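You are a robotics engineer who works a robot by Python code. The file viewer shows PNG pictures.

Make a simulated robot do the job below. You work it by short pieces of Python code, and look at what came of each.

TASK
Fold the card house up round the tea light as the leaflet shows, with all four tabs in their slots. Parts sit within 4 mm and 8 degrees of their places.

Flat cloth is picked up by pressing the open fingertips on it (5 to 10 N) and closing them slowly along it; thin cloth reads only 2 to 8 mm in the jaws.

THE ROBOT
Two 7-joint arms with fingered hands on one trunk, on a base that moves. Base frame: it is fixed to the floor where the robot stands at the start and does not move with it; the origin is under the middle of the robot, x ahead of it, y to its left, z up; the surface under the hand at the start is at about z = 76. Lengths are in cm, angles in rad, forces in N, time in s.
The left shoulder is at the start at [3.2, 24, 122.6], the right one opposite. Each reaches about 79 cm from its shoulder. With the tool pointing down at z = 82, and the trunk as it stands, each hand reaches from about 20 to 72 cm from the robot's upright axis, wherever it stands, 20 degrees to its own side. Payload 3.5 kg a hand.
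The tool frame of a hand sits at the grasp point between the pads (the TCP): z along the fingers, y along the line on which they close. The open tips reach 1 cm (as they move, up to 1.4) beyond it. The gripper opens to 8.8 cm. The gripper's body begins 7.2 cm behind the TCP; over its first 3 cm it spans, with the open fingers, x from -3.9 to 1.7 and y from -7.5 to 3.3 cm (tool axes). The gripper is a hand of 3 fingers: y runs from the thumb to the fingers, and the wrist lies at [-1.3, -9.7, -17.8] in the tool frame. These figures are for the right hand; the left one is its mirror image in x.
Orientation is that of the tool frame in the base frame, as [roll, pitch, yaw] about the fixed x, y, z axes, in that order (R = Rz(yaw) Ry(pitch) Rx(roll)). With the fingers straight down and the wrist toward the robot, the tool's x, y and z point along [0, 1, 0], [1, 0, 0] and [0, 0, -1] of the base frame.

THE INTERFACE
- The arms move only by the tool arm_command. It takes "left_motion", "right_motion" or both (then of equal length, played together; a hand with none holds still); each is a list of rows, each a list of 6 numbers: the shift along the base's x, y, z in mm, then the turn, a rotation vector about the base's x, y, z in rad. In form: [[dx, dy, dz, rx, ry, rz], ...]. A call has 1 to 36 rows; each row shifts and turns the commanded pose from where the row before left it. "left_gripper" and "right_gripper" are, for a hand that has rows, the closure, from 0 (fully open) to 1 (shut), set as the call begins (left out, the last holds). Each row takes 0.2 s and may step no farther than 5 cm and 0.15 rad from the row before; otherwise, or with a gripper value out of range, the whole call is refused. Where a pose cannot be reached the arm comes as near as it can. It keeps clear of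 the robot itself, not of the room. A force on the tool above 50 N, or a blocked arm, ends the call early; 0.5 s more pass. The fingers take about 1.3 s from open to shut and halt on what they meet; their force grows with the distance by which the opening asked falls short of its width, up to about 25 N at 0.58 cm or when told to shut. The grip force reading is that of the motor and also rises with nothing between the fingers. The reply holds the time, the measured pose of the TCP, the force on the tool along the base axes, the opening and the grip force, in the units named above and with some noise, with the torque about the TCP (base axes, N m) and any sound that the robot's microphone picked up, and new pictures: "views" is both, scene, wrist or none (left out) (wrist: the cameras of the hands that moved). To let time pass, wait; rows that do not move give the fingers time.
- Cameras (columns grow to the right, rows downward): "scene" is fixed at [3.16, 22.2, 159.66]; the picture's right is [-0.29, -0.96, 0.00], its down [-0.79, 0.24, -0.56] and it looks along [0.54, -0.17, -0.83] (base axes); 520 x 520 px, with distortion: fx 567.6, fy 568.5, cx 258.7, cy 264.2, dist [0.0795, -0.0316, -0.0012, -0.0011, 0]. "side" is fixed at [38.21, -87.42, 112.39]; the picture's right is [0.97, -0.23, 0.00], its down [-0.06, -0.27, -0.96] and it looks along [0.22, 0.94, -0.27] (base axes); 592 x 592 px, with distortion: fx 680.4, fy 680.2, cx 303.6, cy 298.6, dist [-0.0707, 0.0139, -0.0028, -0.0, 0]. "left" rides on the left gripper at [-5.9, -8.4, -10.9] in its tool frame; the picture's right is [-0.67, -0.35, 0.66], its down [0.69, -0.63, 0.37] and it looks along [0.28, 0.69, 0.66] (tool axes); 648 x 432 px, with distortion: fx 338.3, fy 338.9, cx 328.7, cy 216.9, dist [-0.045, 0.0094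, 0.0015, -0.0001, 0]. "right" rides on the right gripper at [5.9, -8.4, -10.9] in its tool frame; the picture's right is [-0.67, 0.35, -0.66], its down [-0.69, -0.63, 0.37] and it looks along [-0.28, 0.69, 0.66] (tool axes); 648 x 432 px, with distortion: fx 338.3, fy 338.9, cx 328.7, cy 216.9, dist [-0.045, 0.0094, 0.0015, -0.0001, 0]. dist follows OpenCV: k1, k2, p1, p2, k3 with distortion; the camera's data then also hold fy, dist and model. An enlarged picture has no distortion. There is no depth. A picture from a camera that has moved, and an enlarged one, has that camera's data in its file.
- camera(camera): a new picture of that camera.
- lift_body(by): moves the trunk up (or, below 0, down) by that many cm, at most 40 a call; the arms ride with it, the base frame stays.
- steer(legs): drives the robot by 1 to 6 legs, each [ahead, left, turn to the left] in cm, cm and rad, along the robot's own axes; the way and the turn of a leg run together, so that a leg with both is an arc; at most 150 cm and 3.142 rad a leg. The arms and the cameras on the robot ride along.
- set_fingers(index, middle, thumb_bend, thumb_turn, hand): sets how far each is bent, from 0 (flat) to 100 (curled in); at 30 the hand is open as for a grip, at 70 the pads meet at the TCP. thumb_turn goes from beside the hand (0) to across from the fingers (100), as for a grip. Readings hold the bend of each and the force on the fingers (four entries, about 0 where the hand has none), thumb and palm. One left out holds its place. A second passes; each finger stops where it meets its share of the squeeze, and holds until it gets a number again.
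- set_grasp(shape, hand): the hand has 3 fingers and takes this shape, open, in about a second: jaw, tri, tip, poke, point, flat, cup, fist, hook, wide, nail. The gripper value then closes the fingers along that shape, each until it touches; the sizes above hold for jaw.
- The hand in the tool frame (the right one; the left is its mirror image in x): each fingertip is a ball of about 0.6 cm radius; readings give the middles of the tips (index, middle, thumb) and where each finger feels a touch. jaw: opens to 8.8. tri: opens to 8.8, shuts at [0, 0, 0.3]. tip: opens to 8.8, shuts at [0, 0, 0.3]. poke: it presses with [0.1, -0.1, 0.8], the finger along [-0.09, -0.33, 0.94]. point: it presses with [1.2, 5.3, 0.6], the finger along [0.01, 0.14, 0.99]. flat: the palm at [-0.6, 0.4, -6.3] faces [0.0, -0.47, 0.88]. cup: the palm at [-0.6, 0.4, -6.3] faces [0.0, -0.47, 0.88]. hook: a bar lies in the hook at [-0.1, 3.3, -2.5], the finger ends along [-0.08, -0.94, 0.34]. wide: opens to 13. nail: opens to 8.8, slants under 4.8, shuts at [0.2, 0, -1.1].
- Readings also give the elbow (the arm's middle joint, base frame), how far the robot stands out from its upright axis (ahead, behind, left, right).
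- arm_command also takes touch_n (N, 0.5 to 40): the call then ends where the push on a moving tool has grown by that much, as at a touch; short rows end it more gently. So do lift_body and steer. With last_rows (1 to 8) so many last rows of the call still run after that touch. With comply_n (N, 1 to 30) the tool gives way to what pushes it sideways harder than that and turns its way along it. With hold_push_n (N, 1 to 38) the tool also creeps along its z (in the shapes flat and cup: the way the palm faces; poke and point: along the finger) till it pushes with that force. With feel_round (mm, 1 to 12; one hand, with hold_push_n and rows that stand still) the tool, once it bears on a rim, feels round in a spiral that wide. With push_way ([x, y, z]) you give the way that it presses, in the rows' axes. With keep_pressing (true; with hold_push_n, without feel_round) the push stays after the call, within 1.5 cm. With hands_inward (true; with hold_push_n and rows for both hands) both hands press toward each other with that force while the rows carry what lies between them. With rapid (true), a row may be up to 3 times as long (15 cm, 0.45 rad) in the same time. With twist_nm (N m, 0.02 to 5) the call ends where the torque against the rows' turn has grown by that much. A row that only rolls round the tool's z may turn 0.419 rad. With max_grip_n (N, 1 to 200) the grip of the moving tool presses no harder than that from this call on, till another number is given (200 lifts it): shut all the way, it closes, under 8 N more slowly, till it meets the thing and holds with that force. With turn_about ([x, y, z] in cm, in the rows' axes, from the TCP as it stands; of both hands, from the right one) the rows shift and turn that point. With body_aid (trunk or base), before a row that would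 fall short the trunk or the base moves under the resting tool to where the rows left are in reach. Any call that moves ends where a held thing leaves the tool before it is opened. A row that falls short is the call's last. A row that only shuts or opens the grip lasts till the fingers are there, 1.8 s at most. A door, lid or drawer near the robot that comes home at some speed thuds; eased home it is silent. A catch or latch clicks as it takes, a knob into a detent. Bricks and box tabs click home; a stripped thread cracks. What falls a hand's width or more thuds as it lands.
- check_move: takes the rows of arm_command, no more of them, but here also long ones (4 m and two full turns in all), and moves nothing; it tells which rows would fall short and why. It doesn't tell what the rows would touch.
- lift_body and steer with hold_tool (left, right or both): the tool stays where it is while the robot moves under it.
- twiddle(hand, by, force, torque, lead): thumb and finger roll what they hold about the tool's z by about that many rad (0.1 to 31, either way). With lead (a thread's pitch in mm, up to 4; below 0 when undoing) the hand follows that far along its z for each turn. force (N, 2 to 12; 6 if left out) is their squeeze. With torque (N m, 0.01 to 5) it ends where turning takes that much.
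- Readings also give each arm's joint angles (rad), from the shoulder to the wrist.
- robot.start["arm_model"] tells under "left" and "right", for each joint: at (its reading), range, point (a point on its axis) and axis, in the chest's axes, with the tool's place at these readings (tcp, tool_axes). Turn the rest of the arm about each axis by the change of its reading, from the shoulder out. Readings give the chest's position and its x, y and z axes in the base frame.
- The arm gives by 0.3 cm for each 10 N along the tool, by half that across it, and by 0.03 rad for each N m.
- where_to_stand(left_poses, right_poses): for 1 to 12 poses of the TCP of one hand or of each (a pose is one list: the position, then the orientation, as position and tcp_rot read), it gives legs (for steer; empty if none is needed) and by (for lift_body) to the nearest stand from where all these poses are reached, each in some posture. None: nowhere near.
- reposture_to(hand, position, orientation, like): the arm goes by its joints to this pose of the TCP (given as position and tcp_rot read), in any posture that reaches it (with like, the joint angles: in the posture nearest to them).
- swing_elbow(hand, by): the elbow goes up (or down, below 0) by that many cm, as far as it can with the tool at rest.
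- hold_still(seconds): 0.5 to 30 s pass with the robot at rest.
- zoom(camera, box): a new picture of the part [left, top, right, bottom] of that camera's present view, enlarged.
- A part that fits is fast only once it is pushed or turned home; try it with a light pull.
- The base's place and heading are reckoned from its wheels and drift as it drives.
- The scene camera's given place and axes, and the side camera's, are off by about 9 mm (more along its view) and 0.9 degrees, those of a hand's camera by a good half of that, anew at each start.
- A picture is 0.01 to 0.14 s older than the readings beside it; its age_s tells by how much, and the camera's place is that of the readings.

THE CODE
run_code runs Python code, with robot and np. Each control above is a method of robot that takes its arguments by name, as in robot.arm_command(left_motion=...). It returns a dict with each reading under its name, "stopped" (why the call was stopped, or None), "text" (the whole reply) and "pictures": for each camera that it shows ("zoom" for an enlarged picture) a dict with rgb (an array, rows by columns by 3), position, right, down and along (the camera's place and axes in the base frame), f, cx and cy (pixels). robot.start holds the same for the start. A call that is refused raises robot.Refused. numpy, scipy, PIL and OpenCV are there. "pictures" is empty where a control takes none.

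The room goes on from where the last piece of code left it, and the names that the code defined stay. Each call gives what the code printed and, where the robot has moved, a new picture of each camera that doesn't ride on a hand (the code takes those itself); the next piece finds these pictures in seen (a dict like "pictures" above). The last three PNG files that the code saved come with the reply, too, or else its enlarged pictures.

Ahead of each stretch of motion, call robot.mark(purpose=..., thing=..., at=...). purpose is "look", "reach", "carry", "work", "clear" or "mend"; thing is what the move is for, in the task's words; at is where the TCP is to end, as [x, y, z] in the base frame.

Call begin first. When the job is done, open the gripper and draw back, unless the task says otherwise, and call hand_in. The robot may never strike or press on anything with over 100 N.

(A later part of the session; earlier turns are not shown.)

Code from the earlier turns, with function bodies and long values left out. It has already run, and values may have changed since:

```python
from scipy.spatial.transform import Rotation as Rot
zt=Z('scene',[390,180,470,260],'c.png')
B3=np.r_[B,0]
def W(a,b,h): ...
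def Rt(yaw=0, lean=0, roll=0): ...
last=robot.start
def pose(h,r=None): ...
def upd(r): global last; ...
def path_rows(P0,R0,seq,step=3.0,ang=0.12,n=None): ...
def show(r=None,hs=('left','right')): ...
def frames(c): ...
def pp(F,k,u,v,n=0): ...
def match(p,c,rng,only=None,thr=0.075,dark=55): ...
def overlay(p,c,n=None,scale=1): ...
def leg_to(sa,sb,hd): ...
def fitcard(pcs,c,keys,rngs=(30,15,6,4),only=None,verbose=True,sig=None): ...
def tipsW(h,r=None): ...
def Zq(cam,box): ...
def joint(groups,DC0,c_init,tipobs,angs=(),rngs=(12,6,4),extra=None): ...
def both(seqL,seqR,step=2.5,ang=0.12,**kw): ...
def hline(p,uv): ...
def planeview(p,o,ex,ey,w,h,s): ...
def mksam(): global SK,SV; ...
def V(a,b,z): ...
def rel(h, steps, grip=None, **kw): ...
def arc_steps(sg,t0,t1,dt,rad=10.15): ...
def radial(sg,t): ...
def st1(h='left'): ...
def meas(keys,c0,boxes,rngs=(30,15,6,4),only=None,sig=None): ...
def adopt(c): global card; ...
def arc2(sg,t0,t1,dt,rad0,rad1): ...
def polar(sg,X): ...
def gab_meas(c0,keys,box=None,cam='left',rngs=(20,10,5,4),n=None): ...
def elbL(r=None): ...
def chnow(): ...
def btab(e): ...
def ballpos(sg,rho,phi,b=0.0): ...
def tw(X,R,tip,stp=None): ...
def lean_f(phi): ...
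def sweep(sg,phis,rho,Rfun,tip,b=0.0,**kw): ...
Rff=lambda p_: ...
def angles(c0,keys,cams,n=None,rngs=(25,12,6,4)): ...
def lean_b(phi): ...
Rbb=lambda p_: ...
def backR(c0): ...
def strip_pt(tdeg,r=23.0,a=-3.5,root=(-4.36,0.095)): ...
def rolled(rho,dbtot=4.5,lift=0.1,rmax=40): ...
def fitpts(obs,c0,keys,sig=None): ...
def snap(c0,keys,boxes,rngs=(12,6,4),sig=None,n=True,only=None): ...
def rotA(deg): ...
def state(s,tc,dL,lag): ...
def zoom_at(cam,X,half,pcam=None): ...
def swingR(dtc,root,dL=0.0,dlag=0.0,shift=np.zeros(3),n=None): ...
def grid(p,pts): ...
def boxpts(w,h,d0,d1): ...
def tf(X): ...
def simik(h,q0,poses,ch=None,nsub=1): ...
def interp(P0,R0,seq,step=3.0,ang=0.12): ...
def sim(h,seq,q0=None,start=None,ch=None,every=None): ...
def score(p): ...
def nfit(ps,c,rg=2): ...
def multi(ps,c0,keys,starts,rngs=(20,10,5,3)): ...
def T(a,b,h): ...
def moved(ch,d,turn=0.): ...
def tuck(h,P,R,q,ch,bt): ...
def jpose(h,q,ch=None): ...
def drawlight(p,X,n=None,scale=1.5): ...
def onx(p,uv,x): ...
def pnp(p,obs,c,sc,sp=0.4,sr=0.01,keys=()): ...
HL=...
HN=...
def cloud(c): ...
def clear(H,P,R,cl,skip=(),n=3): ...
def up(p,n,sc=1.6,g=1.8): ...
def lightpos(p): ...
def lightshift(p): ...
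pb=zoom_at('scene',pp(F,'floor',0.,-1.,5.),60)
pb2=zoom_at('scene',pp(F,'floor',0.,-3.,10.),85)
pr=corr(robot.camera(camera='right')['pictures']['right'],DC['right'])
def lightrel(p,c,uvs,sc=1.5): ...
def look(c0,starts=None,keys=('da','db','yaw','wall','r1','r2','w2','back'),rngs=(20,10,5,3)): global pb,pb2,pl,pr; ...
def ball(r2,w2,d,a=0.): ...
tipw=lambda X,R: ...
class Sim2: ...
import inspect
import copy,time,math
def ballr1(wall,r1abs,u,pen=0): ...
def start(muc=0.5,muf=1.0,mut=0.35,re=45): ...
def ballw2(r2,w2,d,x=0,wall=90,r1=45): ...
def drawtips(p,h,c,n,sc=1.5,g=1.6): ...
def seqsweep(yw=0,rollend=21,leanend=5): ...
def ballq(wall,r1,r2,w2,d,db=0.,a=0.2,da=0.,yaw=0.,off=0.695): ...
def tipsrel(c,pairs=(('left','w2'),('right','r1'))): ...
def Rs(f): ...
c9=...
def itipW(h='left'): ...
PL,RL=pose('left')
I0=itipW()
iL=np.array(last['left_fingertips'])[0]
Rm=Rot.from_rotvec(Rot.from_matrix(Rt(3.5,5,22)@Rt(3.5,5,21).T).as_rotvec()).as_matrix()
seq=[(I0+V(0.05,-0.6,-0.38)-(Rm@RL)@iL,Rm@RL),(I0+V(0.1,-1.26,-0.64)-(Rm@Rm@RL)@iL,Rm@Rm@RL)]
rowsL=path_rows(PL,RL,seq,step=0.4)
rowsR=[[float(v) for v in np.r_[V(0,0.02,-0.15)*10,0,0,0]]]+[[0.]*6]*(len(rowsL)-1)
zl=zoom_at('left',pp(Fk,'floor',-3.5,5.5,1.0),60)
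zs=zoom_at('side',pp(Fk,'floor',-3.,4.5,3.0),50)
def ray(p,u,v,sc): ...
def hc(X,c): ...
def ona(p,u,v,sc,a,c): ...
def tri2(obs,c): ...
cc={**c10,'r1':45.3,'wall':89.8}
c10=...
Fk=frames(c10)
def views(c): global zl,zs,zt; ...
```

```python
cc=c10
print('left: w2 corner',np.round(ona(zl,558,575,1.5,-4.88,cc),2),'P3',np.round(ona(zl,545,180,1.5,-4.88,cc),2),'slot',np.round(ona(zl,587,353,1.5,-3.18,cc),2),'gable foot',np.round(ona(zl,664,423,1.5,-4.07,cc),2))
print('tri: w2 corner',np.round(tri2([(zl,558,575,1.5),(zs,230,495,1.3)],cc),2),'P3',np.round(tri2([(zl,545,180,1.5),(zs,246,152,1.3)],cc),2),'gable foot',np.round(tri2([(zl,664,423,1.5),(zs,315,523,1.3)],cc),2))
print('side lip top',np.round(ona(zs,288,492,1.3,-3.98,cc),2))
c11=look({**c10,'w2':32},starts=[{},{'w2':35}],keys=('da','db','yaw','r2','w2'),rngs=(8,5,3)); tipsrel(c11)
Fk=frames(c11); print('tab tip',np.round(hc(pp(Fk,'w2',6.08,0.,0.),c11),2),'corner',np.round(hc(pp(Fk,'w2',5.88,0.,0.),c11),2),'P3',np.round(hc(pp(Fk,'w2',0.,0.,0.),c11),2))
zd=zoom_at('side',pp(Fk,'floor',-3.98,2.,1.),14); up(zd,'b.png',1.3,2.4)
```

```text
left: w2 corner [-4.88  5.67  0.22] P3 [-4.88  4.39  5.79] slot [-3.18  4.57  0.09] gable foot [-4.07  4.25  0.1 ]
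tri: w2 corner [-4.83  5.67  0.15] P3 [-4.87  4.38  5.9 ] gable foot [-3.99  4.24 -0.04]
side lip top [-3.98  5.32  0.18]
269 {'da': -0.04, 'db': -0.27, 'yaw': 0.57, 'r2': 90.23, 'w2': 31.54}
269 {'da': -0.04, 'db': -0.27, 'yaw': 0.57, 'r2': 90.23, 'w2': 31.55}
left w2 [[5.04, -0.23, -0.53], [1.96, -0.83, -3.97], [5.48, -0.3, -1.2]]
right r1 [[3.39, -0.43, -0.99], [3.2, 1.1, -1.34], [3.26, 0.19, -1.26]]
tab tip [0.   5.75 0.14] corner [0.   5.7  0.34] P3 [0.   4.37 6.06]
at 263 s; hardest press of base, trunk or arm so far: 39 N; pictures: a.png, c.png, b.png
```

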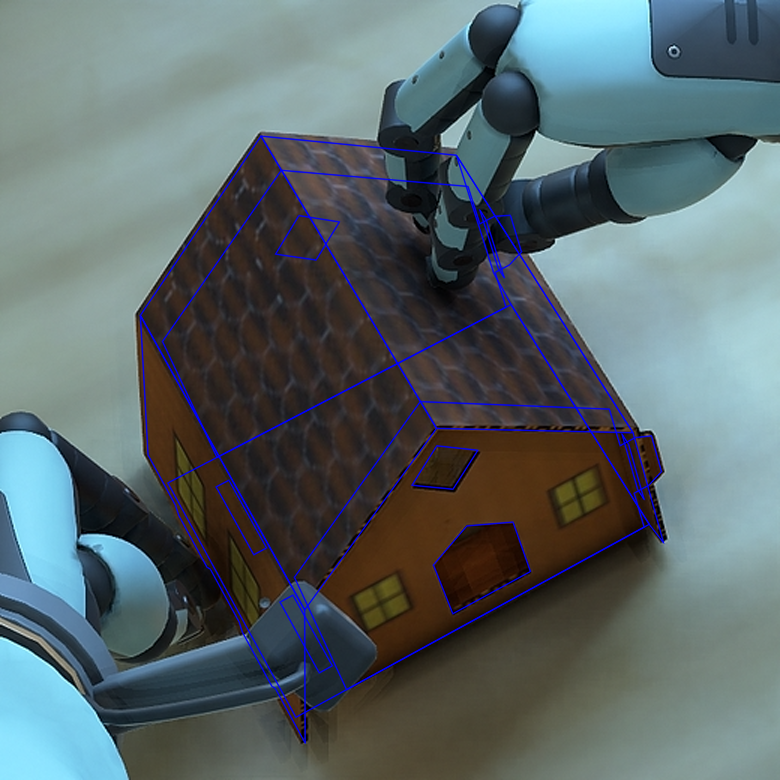

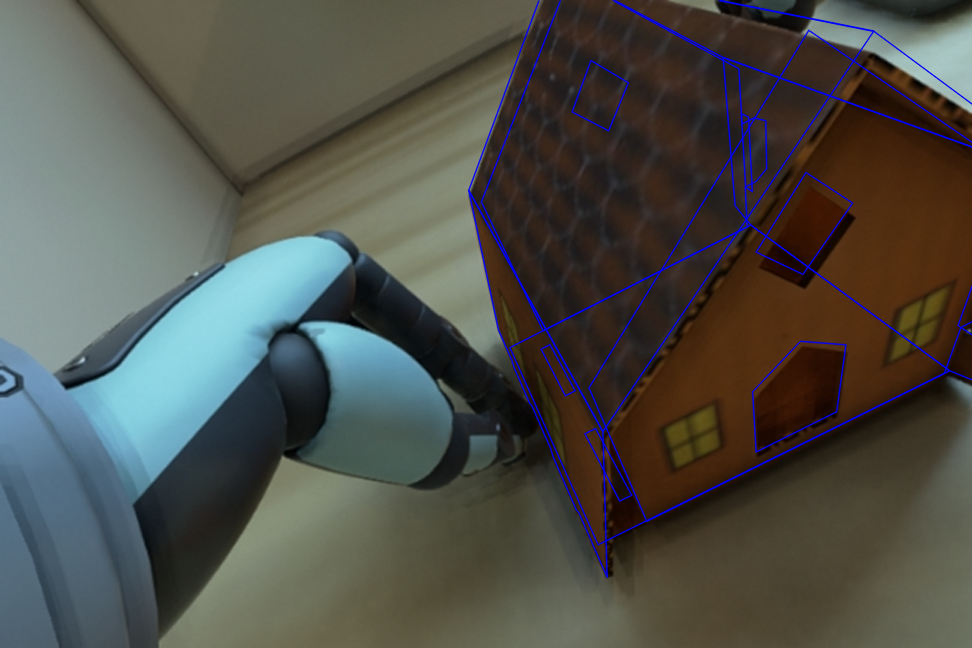

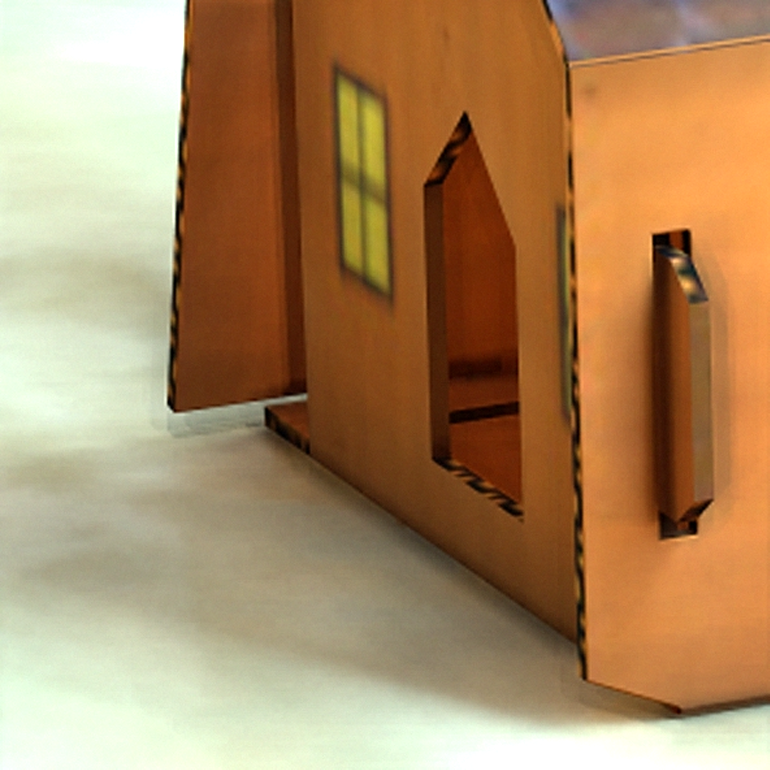

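```python
robot.mark(purpose='work',thing='last wall',at=[float(v) for v in pose('left')[0]+V(0,-0.45,0.45)])
r=rel('left',[(0,-0.22,0.05,2),(0,-0.23,0.40,3),(0,0,0,3)],touch_n=6); show()
views(c11); zd=zoom_at('side',pp(frames(c11),'floor',-3.98,2.,1.),14); up(zd,'b.png',1.3,2.4)
```

```text
t 265.1 stopped: stopped in row 8 (left hand): the force on the tool changed by as much as was asked; the commanded pose now lies on the row's line, as far along as the tool got []
  left tcp [-0.07  5.78  1.77] F(a,b,z) [0.5 0.5 0.6] open 0.01 ff [0.1, 0.0, 0.0, 0.0, 0.0, 0.0] elbow [-38.7    3.04  94.43] q [ 0.03  0.32  0.34  1.54  1.22 -1.18  0.03]
    tips [[-0.31, 5.58, 1.69], [-0.88, 8.11, 5.48], [-0.04, 6.33, 1.43]] bend [72.0, 96.0, 70.0, 100.0]
  right tcp [ 0.13 -3.19  9.7 ] F(a,b,z) [ 0.2 -1.   2. ] open 0.0 ff [0.0, 0.0, 0.0, 0.0, 0.0, 0.0] elbow [-20.15 -44.56 102.29] q [ 0.88 -0.17 -1.14  0.82 -2.73 -0.04 -2.85]
    tips [[-0.36, -2.91, 9.48], [1.16, -3.24, 9.4], [0.26, -3.19, 9.58]] bend [72.0, 71.0, 70.0, 100.0]
at 268 s; hardest press of base, trunk or arm so far: 39 N; pictures: scene, side, a.png, c.png, b.png
```

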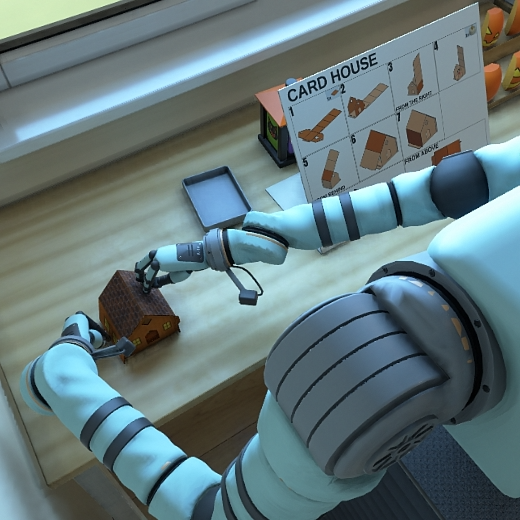

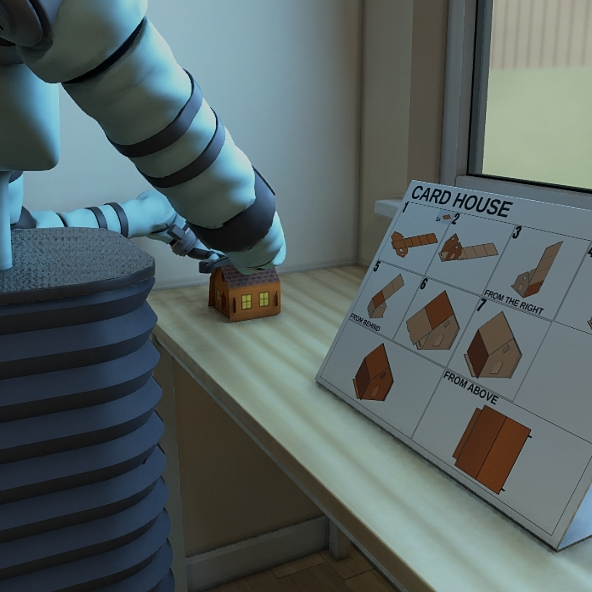

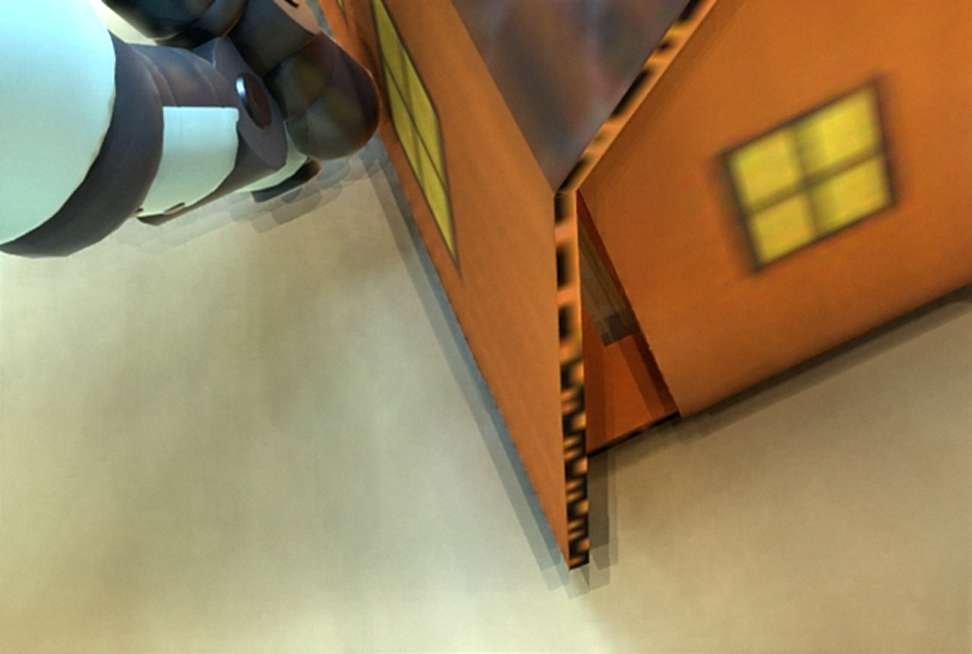

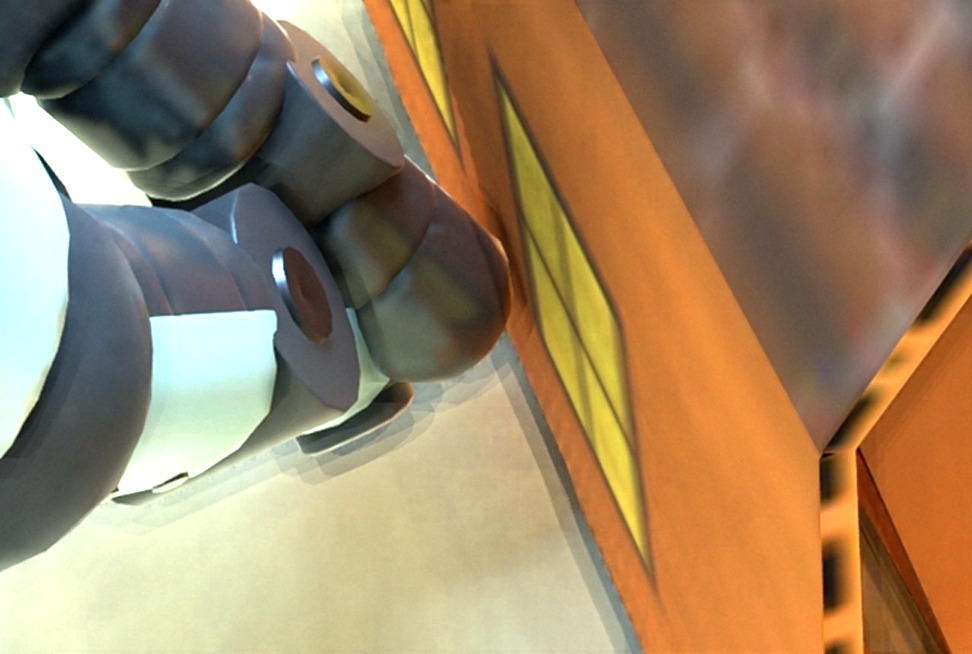

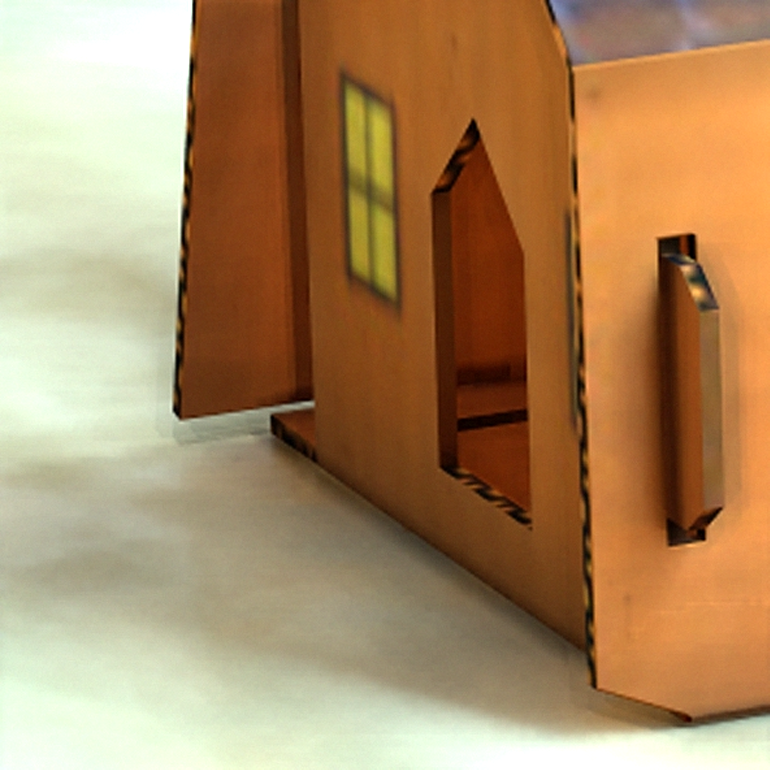

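```python
import textwrap
srcs='class Sim3:\n    G=Sim2.G; Ls=(6.0,6.2,6.2,6.08); K=0.068; w=0.029; kf=[1,1,1,1]\n'+''.join(inspect.getsource(o) for n,o in vars(Sim2).items() if inspect.isfunction(o))
srcs=srcs.replace('e+=s.K*math.pi/180','e+=s.kf[i]*s.K*math.pi/180').replace("out[('t',)]=(0.095-th_,tb,150.,0)","out[('t',)]=(0.0-th_,tb,150.,0)")
exec(srcs)
def trial(Rpos,muc,muf,kw2,pen=0.25,d=5.0,up_=0.5,pr=False):
    s=Sim3([0,90,45,90,31.5],[68.3,45,57.5,11],muc,muf); s.kf=[1,1,1,kw2]
    P,U=s.pts(s.q); u=np.array(U[3]); Lb=np.array(P[3])+d*u+0.66*np.array([-u[1],u[0]])
    if Rpos=='pin': Rb=ballr1(90,45,3.4,0.2)
    elif Rpos=='light': Rb=ballr1(90,45,3.4,0.03)
    elif Rpos=='eave': Rb=ballr1(90,45,0.6,0.03)
    else: Rb=np.array([-4.36-0.66,4.0])
    s.run([{'R':tuple(Rb),'L':tuple(Lb)}]*4,pr=False)
    out=[]
    for dd in [(-pen,0),(-pen-0.1,up_/2),(-pen-0.2,up_)]:
        s.run([{'R':tuple(Rb),'L':tuple(Lb+dd)}],ds=0.025,pr=pr); P,_=s.pts(s.q)
        out.append(f"tip({P[4][0]-s.q[0]:.2f},{P[4][1]:.2f}) x{s.q[0]:.2f} FL{s.F.get('L')}")
    print(Rpos,muc,muf,kw2,pen,'|',' | '.join(out),np.round(s.q[1:],1))
t0=time.time()
for Rpos in ('pin','light','eave','wall'):
    for muc,muf,kw2 in ((0.35,1.0,1),(0.6,1.0,1),(0.35,1.0,2.5),(0.6,0.8,2.5)):
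        trial(Rpos,muc,muf,kw2,pen=0.45)
    if time.time()-t0>100: break
print(time.time()-t0)
```

```text
pin 0.35 1.0 1 0.45 | tip(5.68,0.18) x-0.09 FL[-3.71  1.27] | tip(5.68,0.19) x-0.11 FL[-4.54  3.05] | tip(5.68,0.19) x-0.11 FL[-5.25  3.53] [90.6 44.2 89.4 34.7]
pin 0.6 1.0 1 0.45 | tip(5.68,0.12) x-0.08 FL[-3.58  1.48] | tip(5.67,0.19) x-0.13 FL[-4.18  2.82] | tip(5.67,0.19) x-0.13 FL[-4.9  3.3] [90.6 44.3 89.3 34.9]
pin 0.35 1.0 2.5 0.45 | tip(5.68,0.08) x-0.08 FL[-3.5   1.59] | tip(5.68,0.16) x-0.11 FL[-3.86  2.4 ] | tip(5.68,0.19) x-0.13 FL[-4.18  2.58] [90.6 43.1 92.3 30.8]
pin 0.6 0.8 2.5 0.45 | tip(5.68,0.08) x-0.08 FL[-3.3   1.14] | tip(5.68,0.08) x-0.13 FL[-3.41  1.67] | tip(5.68,0.09) x-0.16 FL[-3.61  1.77] [90.6 44.2 91.3 31.4]
light 0.35 1.0 1 0.45 | tip(5.69,0.09) x-0.20 FL[-2.03  0.84] | tip(5.68,0.19) x-0.23 FL[-2.92  1.95] | tip(5.68,0.19) x-0.23 FL[-3.63  2.43] [90.6 44.4 89.3 34.8]
light 0.6 1.0 1 0.45 | tip(5.69,0.10) x-0.20 FL[-2.06  0.94] | tip(5.68,0.17) x-0.25 FL[-2.54  1.68] | tip(5.68,0.19) x-0.26 FL[-3.17  2.13] [90.6 44.4 89.3 34.8]
light 0.35 1.0 2.5 0.45 | tip(5.69,0.11) x-0.17 FL[-2.25  0.91] | tip(5.69,0.16) x-0.21 FL[-2.57  1.59] | tip(5.69,0.19) x-0.23 FL[-2.87  1.76] [90.6 43.2 92.3 30.7]
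light 0.6 0.8 2.5 0.45 | tip(5.69,0.10) x-0.19 FL[-2.06  0.7 ] | tip(5.69,0.10) x-0.23 FL[-2.19  1.06] | tip(5.69,0.10) x-0.25 FL[-2.41  1.17] [90.6 44.1 91.5 31.2]
eave 0.35 1.0 1 0.45 | tip(5.69,0.11) x-0.18 FL[-2.03  0.49] | tip(5.69,0.19) x-0.20 FL[-2.66  1.63] | tip(5.69,0.19) x-0.20 FL[-3.23  1.99] [90.6 43.2 92.2 30.8]
eave 0.6 1.0 1 0.45 | tip(5.69,0.11) x-0.19 FL[-2.05  0.63] | tip(5.68,0.19) x-0.21 FL[-2.54  1.56] | tip(5.68,0.19) x-0.21 FL[-3.12  1.92] [90.6 43.2 92.3 30.7]
eave 0.35 1.0 2.5 0.45 | tip(5.69,0.18) x-0.18 FL[-2.14  0.52] | tip(5.69,0.19) x-0.19 FL[-2.86  1.76] | tip(5.69,0.19) x-0.19 FL[-3.44  2.11] [90.6 43.2 92.3 30.7]
eave 0.6 0.8 2.5 0.45 | tip(5.69,0.13) x-0.19 FL[-1.97  0.44] | tip(5.69,0.18) x-0.23 FL[-2.14  1.01] | tip(5.69,0.19) x-0.25 FL[-2.51  1.18] [90.6 43.2 92.3 30.6]
wall 0.35 1.0 1 0.45 | tip(5.69,0.12) x-0.18 FL[-2.1  0.4] | tip(5.68,0.19) x-0.19 FL[-2.8   1.73] | tip(5.68,0.19) x-0.19 FL[-3.38  2.09] [90.6 43.2 92.2 30.8]
wall 0.6 1.0 1 0.45 | tip(5.68,0.12) x-0.18 FL[-2.12  0.58] | tip(5.68,0.19) x-0.20 FL[-2.7   1.66] | tip(5.68,0.19) x-0.20 FL[-3.28  2.02] [90.6 43.2 92.2 30.8]
wall 0.35 1.0 2.5 0.45 | tip(5.69,0.19) x-0.18 FL[-2.15  0.54] | tip(5.69,0.19) x-0.18 FL[-2.94  1.8 ] | tip(5.69,0.19) x-0.18 FL[-3.51  2.16] [90.6 43.2 92.3 30.7]
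wall 0.6 0.8 2.5 0.45 | tip(5.69,0.14) x-0.18 FL[-2.11  0.43] | tip(5.69,0.19) x-0.20 FL[-2.57  1.21] | tip(5.69,0.19) x-0.20 FL[-3.13  1.47] [90.6 43.2 92.3 30.7]
34.3562650680542
at 268 s; hardest press of base, trunk or arm so far: 39 N; pictures: none, as the robot has not moved
```

```python
c12=look(c11,starts=[{},{'db':-0.5}],keys=('da','db','yaw','r2','w2'),rngs=(8,5,3)); tipsrel(c12)
u_now=(itipW('right')-frames(c12)['r1'][0])@frames(c12)['r1'][1]; du=(u_now-0.85)*0.7071; print(u_now,du)
def rws(steps): return [[float(v) for v in np.r_[V(*s_[:3])*10/s_[3],0,0,0]] for s_ in steps for _ in range(s_[3])]
rowsR=rws([(0,-0.2,0.03,1),(0.1,-du+0.25,-du+0.2,4),(0,-0.05,-0.23,1),(0,0,0,3)])
rowsL=rws([(0,0.0,0,1),(0,-0.05,-0.3,4),(0,0,0,4)])
print(robot.check_move(right_motion=rowsR)['text'][:300])
robot.mark(purpose='work',thing='card house (steady it at the eave)',at=[float(v) for v in pose('right')[0]+V(0.1,-du,-du)])
upd(robot.arm_command(left_motion=rowsL,right_motion=rowsR)); show()
c13=look(c12,starts=[{},{'db':c12['db']-0.3}],keys=('da','db','yaw','r2','w2'),rngs=(8,5,3)); tipsrel(c13)
zd=zoom_at('side',pp(frames(c13),'floor',-2.,0.,4.),45); up(zd,'c.png',1.3,2.0)
```

```text
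252 {'da': -0.1, 'db': -0.43, 'yaw': 0.6, 'r2': 90.64, 'w2': 31.63}
251 {'da': -0.1, 'db': -0.43, 'yaw': 0.6, 'r2': 90.65, 'w2': 31.63}
left w2 [[4.72, -0.15, -0.66], [1.58, -0.69, -3.96], [5.14, 0.13, -1.33]]
right r1 [[3.65, -0.29, -0.97], [3.35, 1.23, -1.15], [3.52, 0.33, -1.24]]
3.6470469514020594 1.9777918993363959
every row is in reach
right fingertips at the last pose, as now bent (base frame): [[55.4, 24.8, 83.3], [57.0, 25.0, 83.4], [56.1, 24.7, 83.4]]
t 274.6 stopped: None []
  left tcp [-0.01  5.77  1.56] F(a,b,z) [-0.5  0.2  0.7] open 0.01 ff [0.1, 0.1, 0.0, 0.1, 0.0, 0.1] elbow [-38.57   2.85  94.36] q [ 0.03  0.32  0.34  1.53  1.22 -1.18  0.02]
    tips [[-0.17, 5.49, 1.56], [-0.82, 8.11, 4.94], [-0.04, 6.32, 1.21]] bend [71.0, 93.0, 70.0, 100.0]
  right tcp [ 0.19 -5.25  7.94] F(a,b,z) [ 0.2 -1.   3.5] open 0.0 ff [0.0, 0.0, 0.0, 0.0, 0.0, 0.0] elbow [-20.06 -45.91 101.67] q [ 0.85 -0.13 -1.17  0.84 -2.71 -0.09 -2.83]
    tips [[-0.3, -4.98, 7.72], [1.22, -5.3, 7.64], [0.32, -5.26, 7.82]] bend [72.0, 71.0, 70.0, 100.0]
335 {'da': 0.01, 'db': -0.62, 'yaw': 0.67, 'r2': 91.73, 'w2': 28.21}
333 {'da': 0.01, 'db': -0.62, 'yaw': 0.66, 'r2': 91.7, 'w2': 28.24}
left w2 [[4.84, -0.11, -0.62], [2.26, -0.73, -4.04], [5.39, 0.03, -1.34]]
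right r1 [[1.07, -0.36, -1.05], [0.78, 1.15, -1.23], [0.94, 0.26, -1.32]]
at 278 s; hardest press of base, trunk or arm so far: 39 N; pictures: scene, side, a.png, b.png, c.png
```

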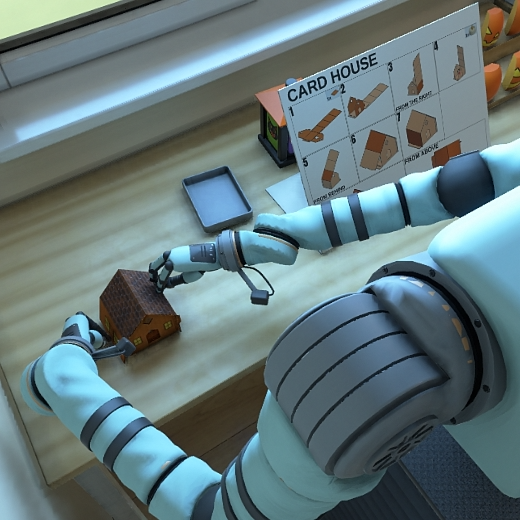

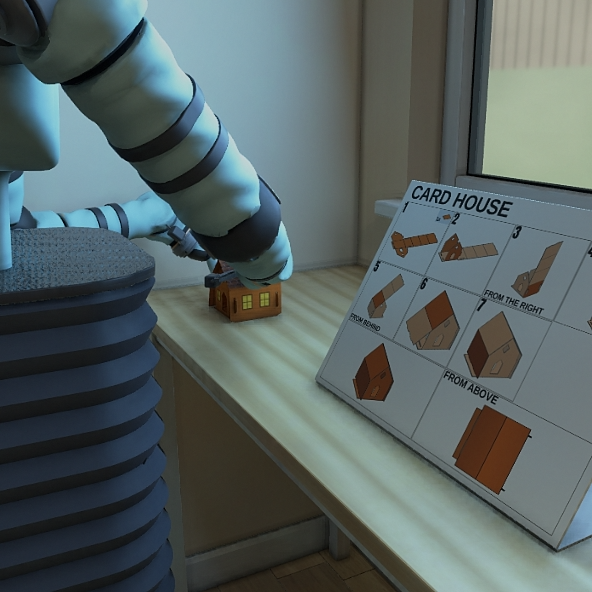

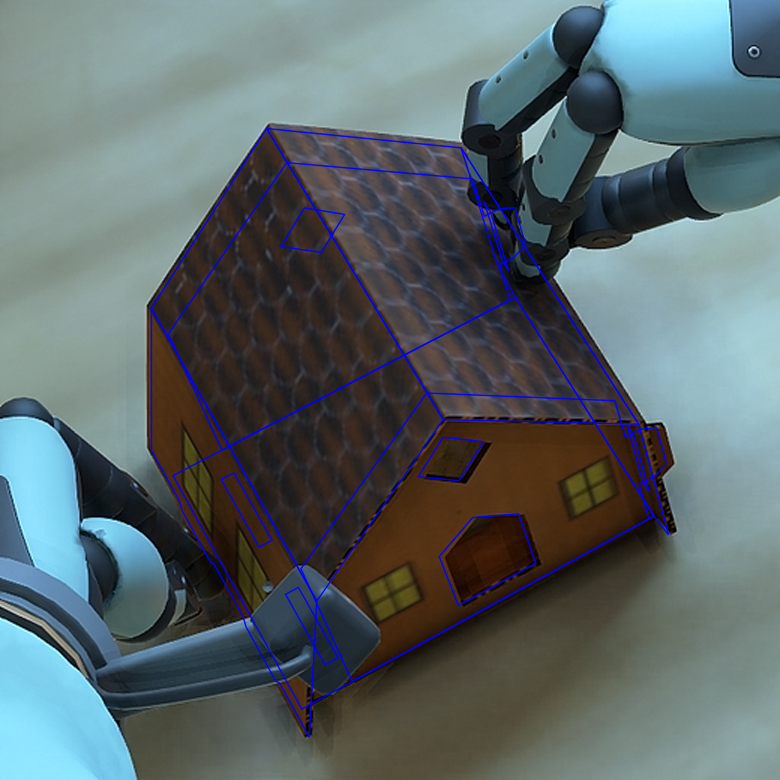

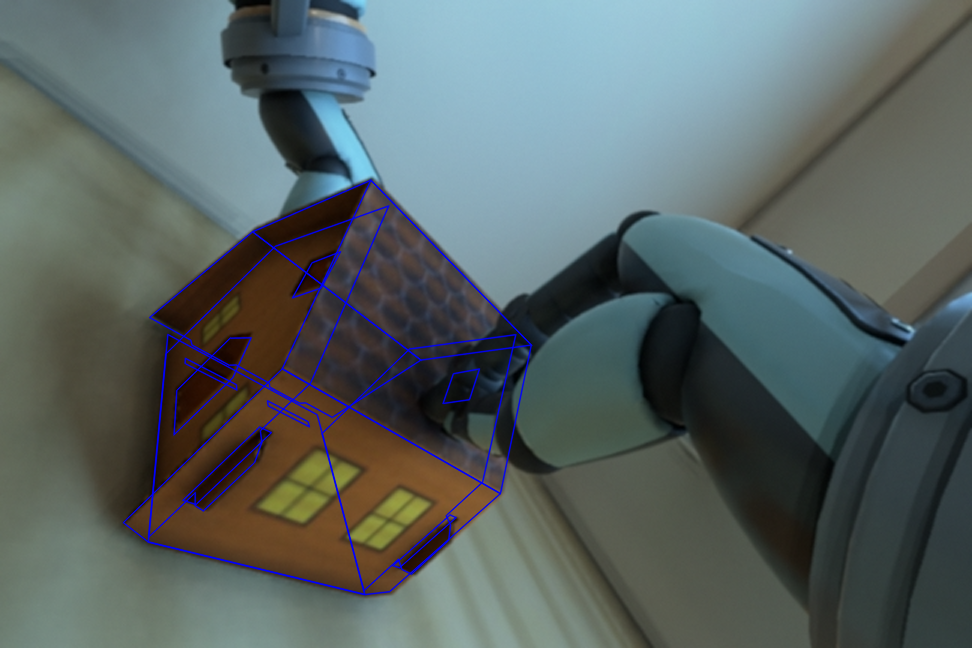

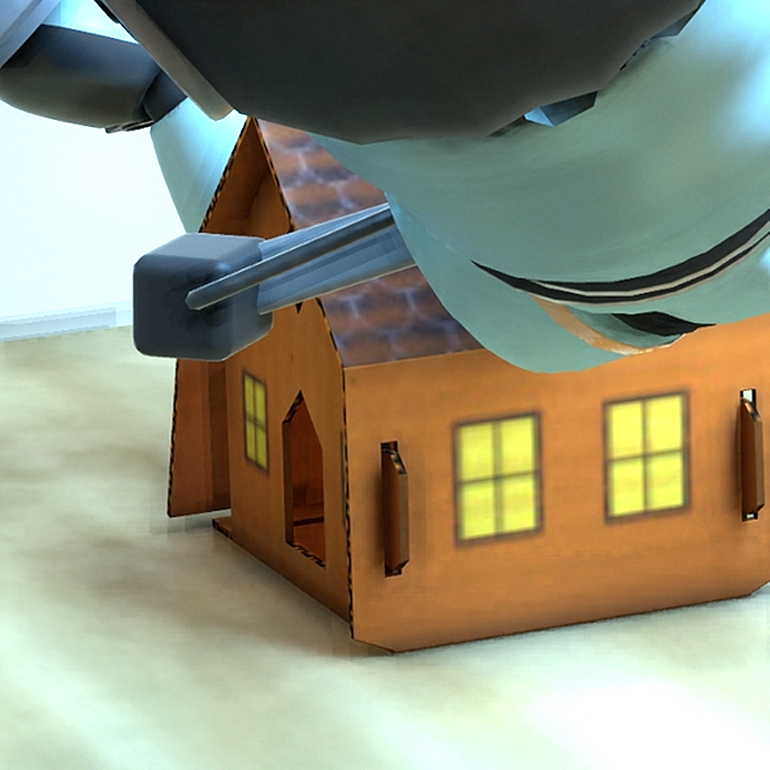

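```python
robot.mark(purpose='work',thing='last wall',at=[float(v) for v in pose('left')[0]+V(0,-1.3,0.45)])
r=rel('left',[(0,0,-0.08,3),(0,0,0.55,6),(0,0,0,1)],hold_push_n=3,push_way=[float(v) for v in -B3]); print(r['text'][:700]); show()
views(c13); zd=zoom_at('side',pp(frames(c13),'floor',-3.98,2.,1.),14); up(zd,'b.png',1.3,2.4)
```

```text
t: 280.2
left_position: [53.0, 34.85, 77.86]
left_tcp_rot: [3.048, 0.393, 1.863]
left_wrist_force: [0.0, 2.3, -1.2]
left_torque: [-0.05, 0.0, -0.02]
left_opening: 0.01
left_grasp_force: 10.2
left_shape: tip
left_bend: [71.0, 93.0, 70.0, 100.0]
left_finger forces: [0.0, 0.1, 0.1, 0.0, 0.1, 0.0]
left_fingertips: [[-0.22, -0.16, 0.19], [0.88, -0.37, -4.08], [0.64, -0.03, 0.11]]
left_joint angles: [0.026, 0.321, 0.337, 1.559, 1.211, -1.185, 0.045]
left_elbow: [16.01, 22.18, 94.31]
right_position: [55.93, 24.63, 83.72]
right_tcp_rot: [2.44, 0.006, 2.97]
right_wrist_force: [-0.8, -3.2, 2.6]
right_torque: [0.01, 0.03, 0.04]
right_opening: 0.0
right_grasp_force: 10.0
right_shape: jaw
right_bend: [72
t 280.2 stopped: None []
  left tcp [0.02 5.39 2.05] F(a,b,z) [ 0.6  2.2 -1.2] open 0.01 ff [0.0, 0.1, 0.1, 0.0, 0.1, 0.0] elbow [-39.     2.81  94.31] q [ 0.03  0.32  0.34  1.56  1.21 -1.18  0.04]
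    tips [[-0.12, 5.11, 1.95], [-0.8, 7.73, 5.43], [-0.02, 5.94, 1.7]] bend [71.0, 93.0, 70.0, 100.0]
  right tcp [ 0.18 -5.24  7.91] F(a,b,z) [-1.6 -2.9  2.6] open 0.0 ff [0.0, 0.1, 0.1, 0.0, 0.1, 0.0] elbow [-20.06 -45.91 101.67] q [ 0.85 -0.13 -1.17  0.84 -2.72 -0.09 -2.83]
    tips [[-0.29, -5.04, 7.63], [1.2, -5.29, 7.61], [0.31, -5.25, 7.79]] bend [72.0, 71.0, 70.0, 100.0]
at 283 s; hardest press of base, trunk or arm so far: 39 N; pictures: scene, side, a.png, c.png, b.png
```

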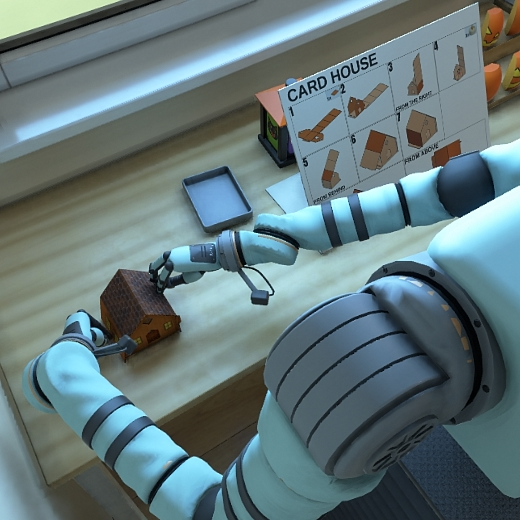

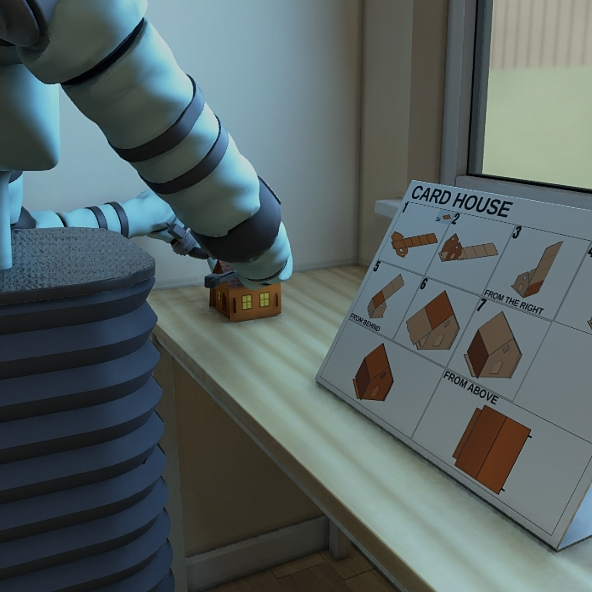

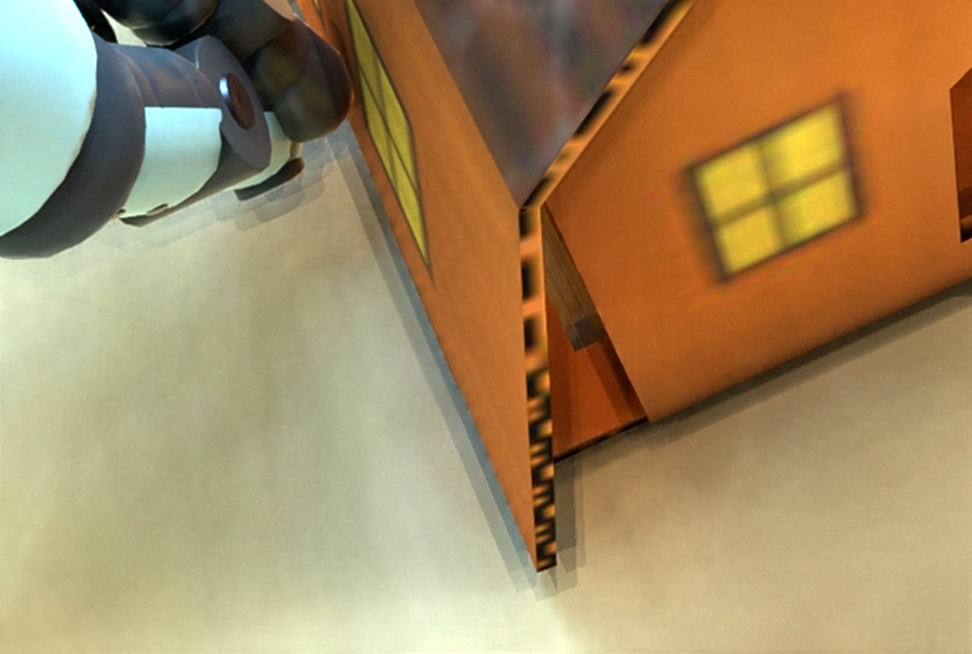

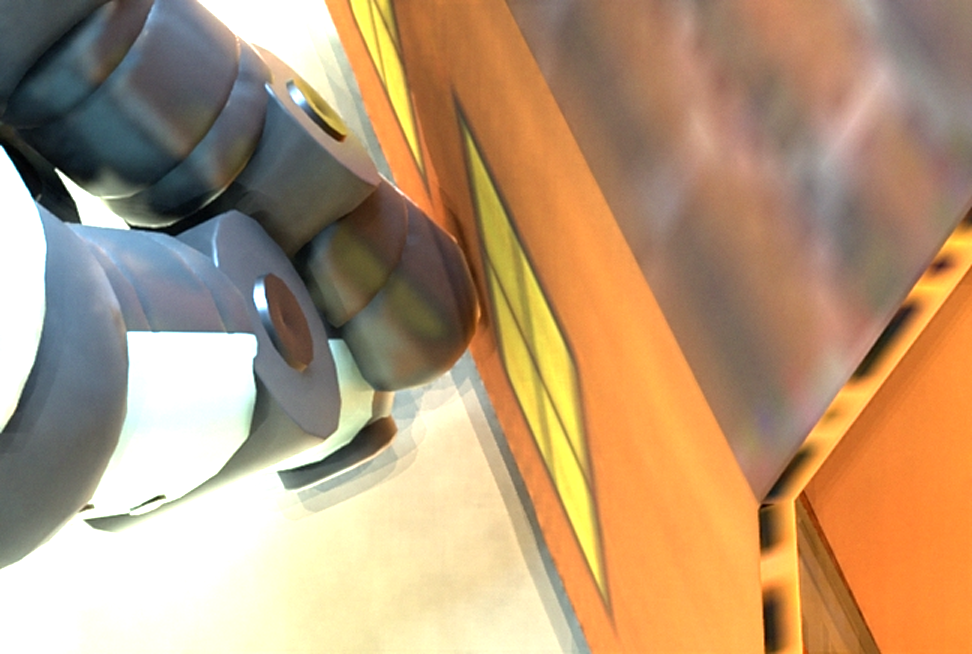

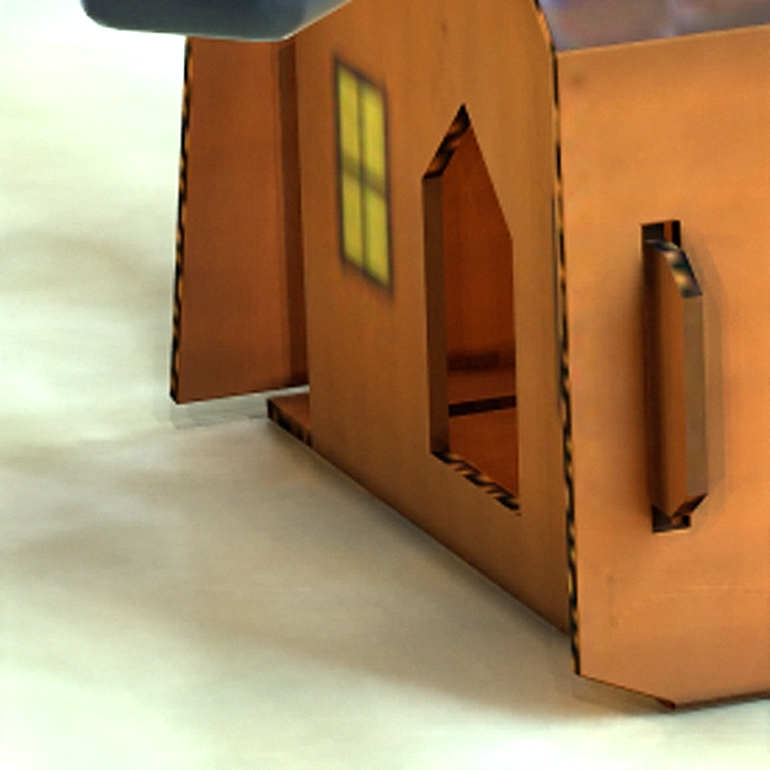

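```python
print(np.round(HL,2).tolist())
iL=np.array(last['left_fingertips'])[0]; tL=np.array(last['left_fingertips'])[2]
H2=HL.copy(); di=iL-HL[0,:3]; dt=tL-HL[9,:3]; print(di,dt)
H2[0,:3]+=di; H2[1,:3]+=0.75*di; H2[2,:3]+=0.5*di; H2[9,:3]+=dt; H2[10,:3]+=0.7*dt; H2[11,:3]+=0.35*dt
for yw,le,ro in ((3.5,5,23),(14,5,23),(12,0,26)):
    R=Rt(yw,le,ro); X=(H2[:,:3]-iL)@R.T
    print(yw,le,ro,[(HN[j],round(float(X[j]@B3-H2[j,3]),2),round(float(X[j,2]),2)) for j in (0,1,2,9,10,11,12,13)])
    sim('left',[(W(0,8.6,1.35)-R@iL,R),(W(0,6.2,1.5)-R@iL,R)])
    for r2_,w2_ in ((72,55),(78,50)):
        cq={**c13,'r2':r2_,'w2':w2_}; E=pp(frames(cq),'w2',5.9,0.,0.)
        print('   ',r2_,w2_,'edge',np.round(hc(E,cq),2),clear(H2,E+V(0,0.5,-0.5)-R@iL,R,cloud(cq),n=6))
```

```text
[[0.0, 0.6, 0.3, 0.6], [-0.25, 1.6, -0.9, 0.65], [-0.55, 2.5, -2.8, 0.78], [-0.7, 2.5, -4.7, 0.7], [-0.9, 2.5, -6.7, 0.8], [1.4, 2.7, -6.5, 0.8], [1.25, 2.65, -4.5, 0.7], [1.1, 2.6, -2.4, 0.78], [0.8, 0.2, -3.0, 0.65], [0.0, -0.65, 0.3, 0.6], [0.0, -1.9, -1.1, 0.72], [0.0, -2.8, -3.9, 1.0], [0.0, -2.9, -5.8, 1.5], [0.3, -3.5, -8.0, 2.0], [0.2, 1.0, -8.0, 2.2], [0.5, -2.5, -10.5, 3.0], [0.9, -6.0, -13.5, 4.3], [1.3, -9.7, -17.8, 5.0], [-6.4, -9.3, -11.8, 1.6], [-4.0, -8.0, -12.5, 0.9]]
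[-0.22 -0.76 -0.11] [ 0.64  0.62 -0.19]
3.5 5 23 [('itip', -0.6, -0.0), ('iDIP', -0.31, 1.25), ('iPIP', 0.13, 3.16), ('ttip', 0.23, -0.25), ('tIP', 0.36, 0.93), ('tMCP', 0.86, 3.43), ('then', 0.84, 5.17), ('then2', 1.43, 7.02)]
  tcp [0.1 8.9 1.5] q [ 0.07  0.38  0.37  1.42  1.31 -1.18 -0.06] elbow_t [-37.1   4.6  19.2] wrist_t [-11.   16.2  16.4] err 0.0
  tcp [0.1 6.5 1.6] q [ 0.05  0.34  0.35  1.49  1.25 -1.17 -0.01] elbow_t [-37.7   3.4  18.7] wrist_t [-11.   13.8  16.6] err 0.0
    72 55 edge [0.   6.34 1.8 ] itip-w2 0.1, iDIP-w2 0.2, tIP-w2 0.8, iPIP-w2 0.9, ttip-w2 0.9, tMCP-w2 1.7
    78 50 edge [0.   5.91 1.23] itip-w2 0.1, iDIP-w2 0.2, iPIP-w2 0.8, tIP-w2 0.8, ttip-w2 0.9, tMCP-w2 1.6
14 5 23 [('itip', -0.6, -0.0), ('iDIP', -0.12, 1.25), ('iPIP', 0.47, 3.16), ('ttip', 0.24, -0.25), ('tIP', 0.08, 0.93), ('tMCP', 0.31, 3.43), ('then', 0.19, 5.17), ('then2', 0.61, 7.02)]
  tcp [0.1 8.9 1.5] q [ 0.03  0.3   0.4   1.52  1.1  -1.1   0.11] elbow_t [-38.4   2.4  18.2] wrist_t [-12.2  14.   16.4] err 0.0
  tcp [0.1 6.5 1.6] q [ 0.02  0.25  0.38  1.58  1.04 -1.1   0.17] elbow_t [-38.8   0.9  17.8] wrist_t [-12.2  11.6  16.6] err 0.0
    72 55 edge [0.   6.34 1.8 ] itip-w2 0.1, iDIP-w2 0.4, tIP-w2 0.6, ttip-w2 0.9, tMCP-w2 1.1, iPIP-w2 1.2
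    78 50 edge [0.   5.91 1.23] itip-w2 0.1, iDIP-w2 0.4, tIP-w2 0.5, ttip-w2 0.9, tMCP-w2 1.1, iPIP-w2 1.2
12 0 26 [('itip', -0.6, 0.0), ('iDIP', -0.07, 1.14), ('iPIP', 0.61, 2.93), ('ttip', 0.22, -0.31), ('tIP', 0.21, 0.99), ('tMCP', 0.67, 3.54), ('then', 0.69, 5.29), ('then2', 1.27, 7.13)]
  tcp [0.1 8.9 1.4] q [ 0.07  0.36  0.39  1.45  1.21 -1.21  0.17] elbow_t [-37.1   3.9  18.9] wrist_t [-10.8  15.5  16.9] err 0.0
  tcp [0.1 6.5 1.6] q [ 0.06  0.32  0.36  1.51  1.15 -1.21  0.22] elbow_t [-37.6   2.7  18.4] wrist_t [-10.8  13.1  17. ] err 0.0
    72 55 edge [0.   6.34 1.8 ] itip-w2 0.1, iDIP-w2 0.4, tIP-w2 0.7, ttip-w2 0.9, iPIP-w2 1.3, tMCP-w2 1.5
    78 50 edge [0.   5.91 1.23] itip-w2 0.1, iDIP-w2 0.4, tIP-w2 0.7, ttip-w2 0.9, iPIP-w2 1.3, tMCP-w2 1.5
at 283 s; hardest press of base, trunk or arm so far: 39 N; pictures: none, as the robot has not moved
```

```python
rowsL=rws([(0,0.3,-0.1,2),(0,0.1,-0.45,4),(0,0,0,1)])
rowsR=rws([(0,0,0,1),(0,-0.08,0.25,1),(0.1,2.05,2.1,5)])
robot.mark(purpose='mend',thing='first roof half (steady it)',at=[float(v) for v in pose('right')[0]+V(0.1,2.0,2.1)])
upd(robot.arm_command(left_motion=rowsL,right_motion=rowsR)); show()
r=rel('right',[(0,0.06,-0.5,5)],touch_n=2.5); show()
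c14=look(c13,starts=[{},{'db':c13['db']-0.3,'w2':25}],keys=('da','db','yaw','r2','w2'),rngs=(8,5,3)); tipsrel(c14)
```

```text
t 284.7 stopped: None []
  left tcp [0.   5.73 1.56] F(a,b,z) [0.1 0.8 1. ] open 0.01 ff [0.1, 0.1, 0.0, 0.0, 0.1, 0.1] elbow [-38.39   3.11  94.51] q [ 0.03  0.32  0.34  1.53  1.22 -1.17  0.02]
    tips [[-0.19, 5.51, 1.41], [-0.81, 8.07, 4.94], [-0.03, 6.27, 1.21]] bend [71.0, 93.0, 70.0, 100.0]
  right tcp [ 0.34 -3.2  10.08] F(a,b,z) [ 1.1 -0.6  0.1] open 0.0 ff [0.0, 0.0, 0.0, 0.0, 0.0, 0.0] elbow [-20.07 -44.62 102.5 ] q [ 0.88 -0.17 -1.14  0.83 -2.73 -0.03 -2.85]
    tips [[-0.03, -2.94, 9.87], [1.37, -3.25, 9.78], [0.47, -3.21, 9.96]] bend [72.0, 71.0, 70.0, 100.0]
t 286.1 stopped: stopped in row 4 (right hand): the force on the tool changed by as much as was asked; the commanded pose now lies on the row's line, as far along as the tool got []
  left tcp [0.01 5.72 1.56] F(a,b,z) [-0.1 -0.4  0.1] open 0.01 ff [0.0, 0.0, 0.1, 0.0, 0.0, 0.0] elbow [-38.39   3.11  94.51] q [ 0.03  0.32  0.34  1.53  1.22 -1.17  0.02]
    tips [[-0.18, 5.51, 1.41], [-0.81, 8.07, 4.94], [-0.02, 6.27, 1.21]] bend [71.0, 93.0, 70.0, 100.0]
  right tcp [ 0.28 -3.32 10.01] F(a,b,z) [ 0.3 -0.9 -0.5] open 0.0 ff [0.0, 0.0, 0.0, 0.1, 0.1, 0.0] elbow [-19.86 -44.65 102.81] q [ 0.88 -0.17 -1.14  0.83 -2.73 -0.04 -2.85]
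    tips [[-0.09, -3.06, 9.8], [1.31, -3.37, 9.71], [0.41, -3.33, 9.89]] bend [72.0, 71.0, 70.0, 100.0]
264 {'da': -0.01, 'db': -0.8, 'yaw': -0.35, 'r2': 90.52, 'w2': 28.48}
263 {'da': -0.01, 'db': -0.8, 'yaw': -0.35, 'r2': 90.51, 'w2': 28.49}
left w2 [[5.11, -0.21, -0.58], [2.42, -0.85, -4.0], [5.51, -0.06, -1.26]]
right r1 [[4.03, -0.07, -1.04], [3.75, 1.33, -1.19], [3.91, 0.43, -1.29]]
at 287 s; hardest press of base, trunk or arm so far: 39 N; pictures: scene, side, a.png, b.png, c.png
```

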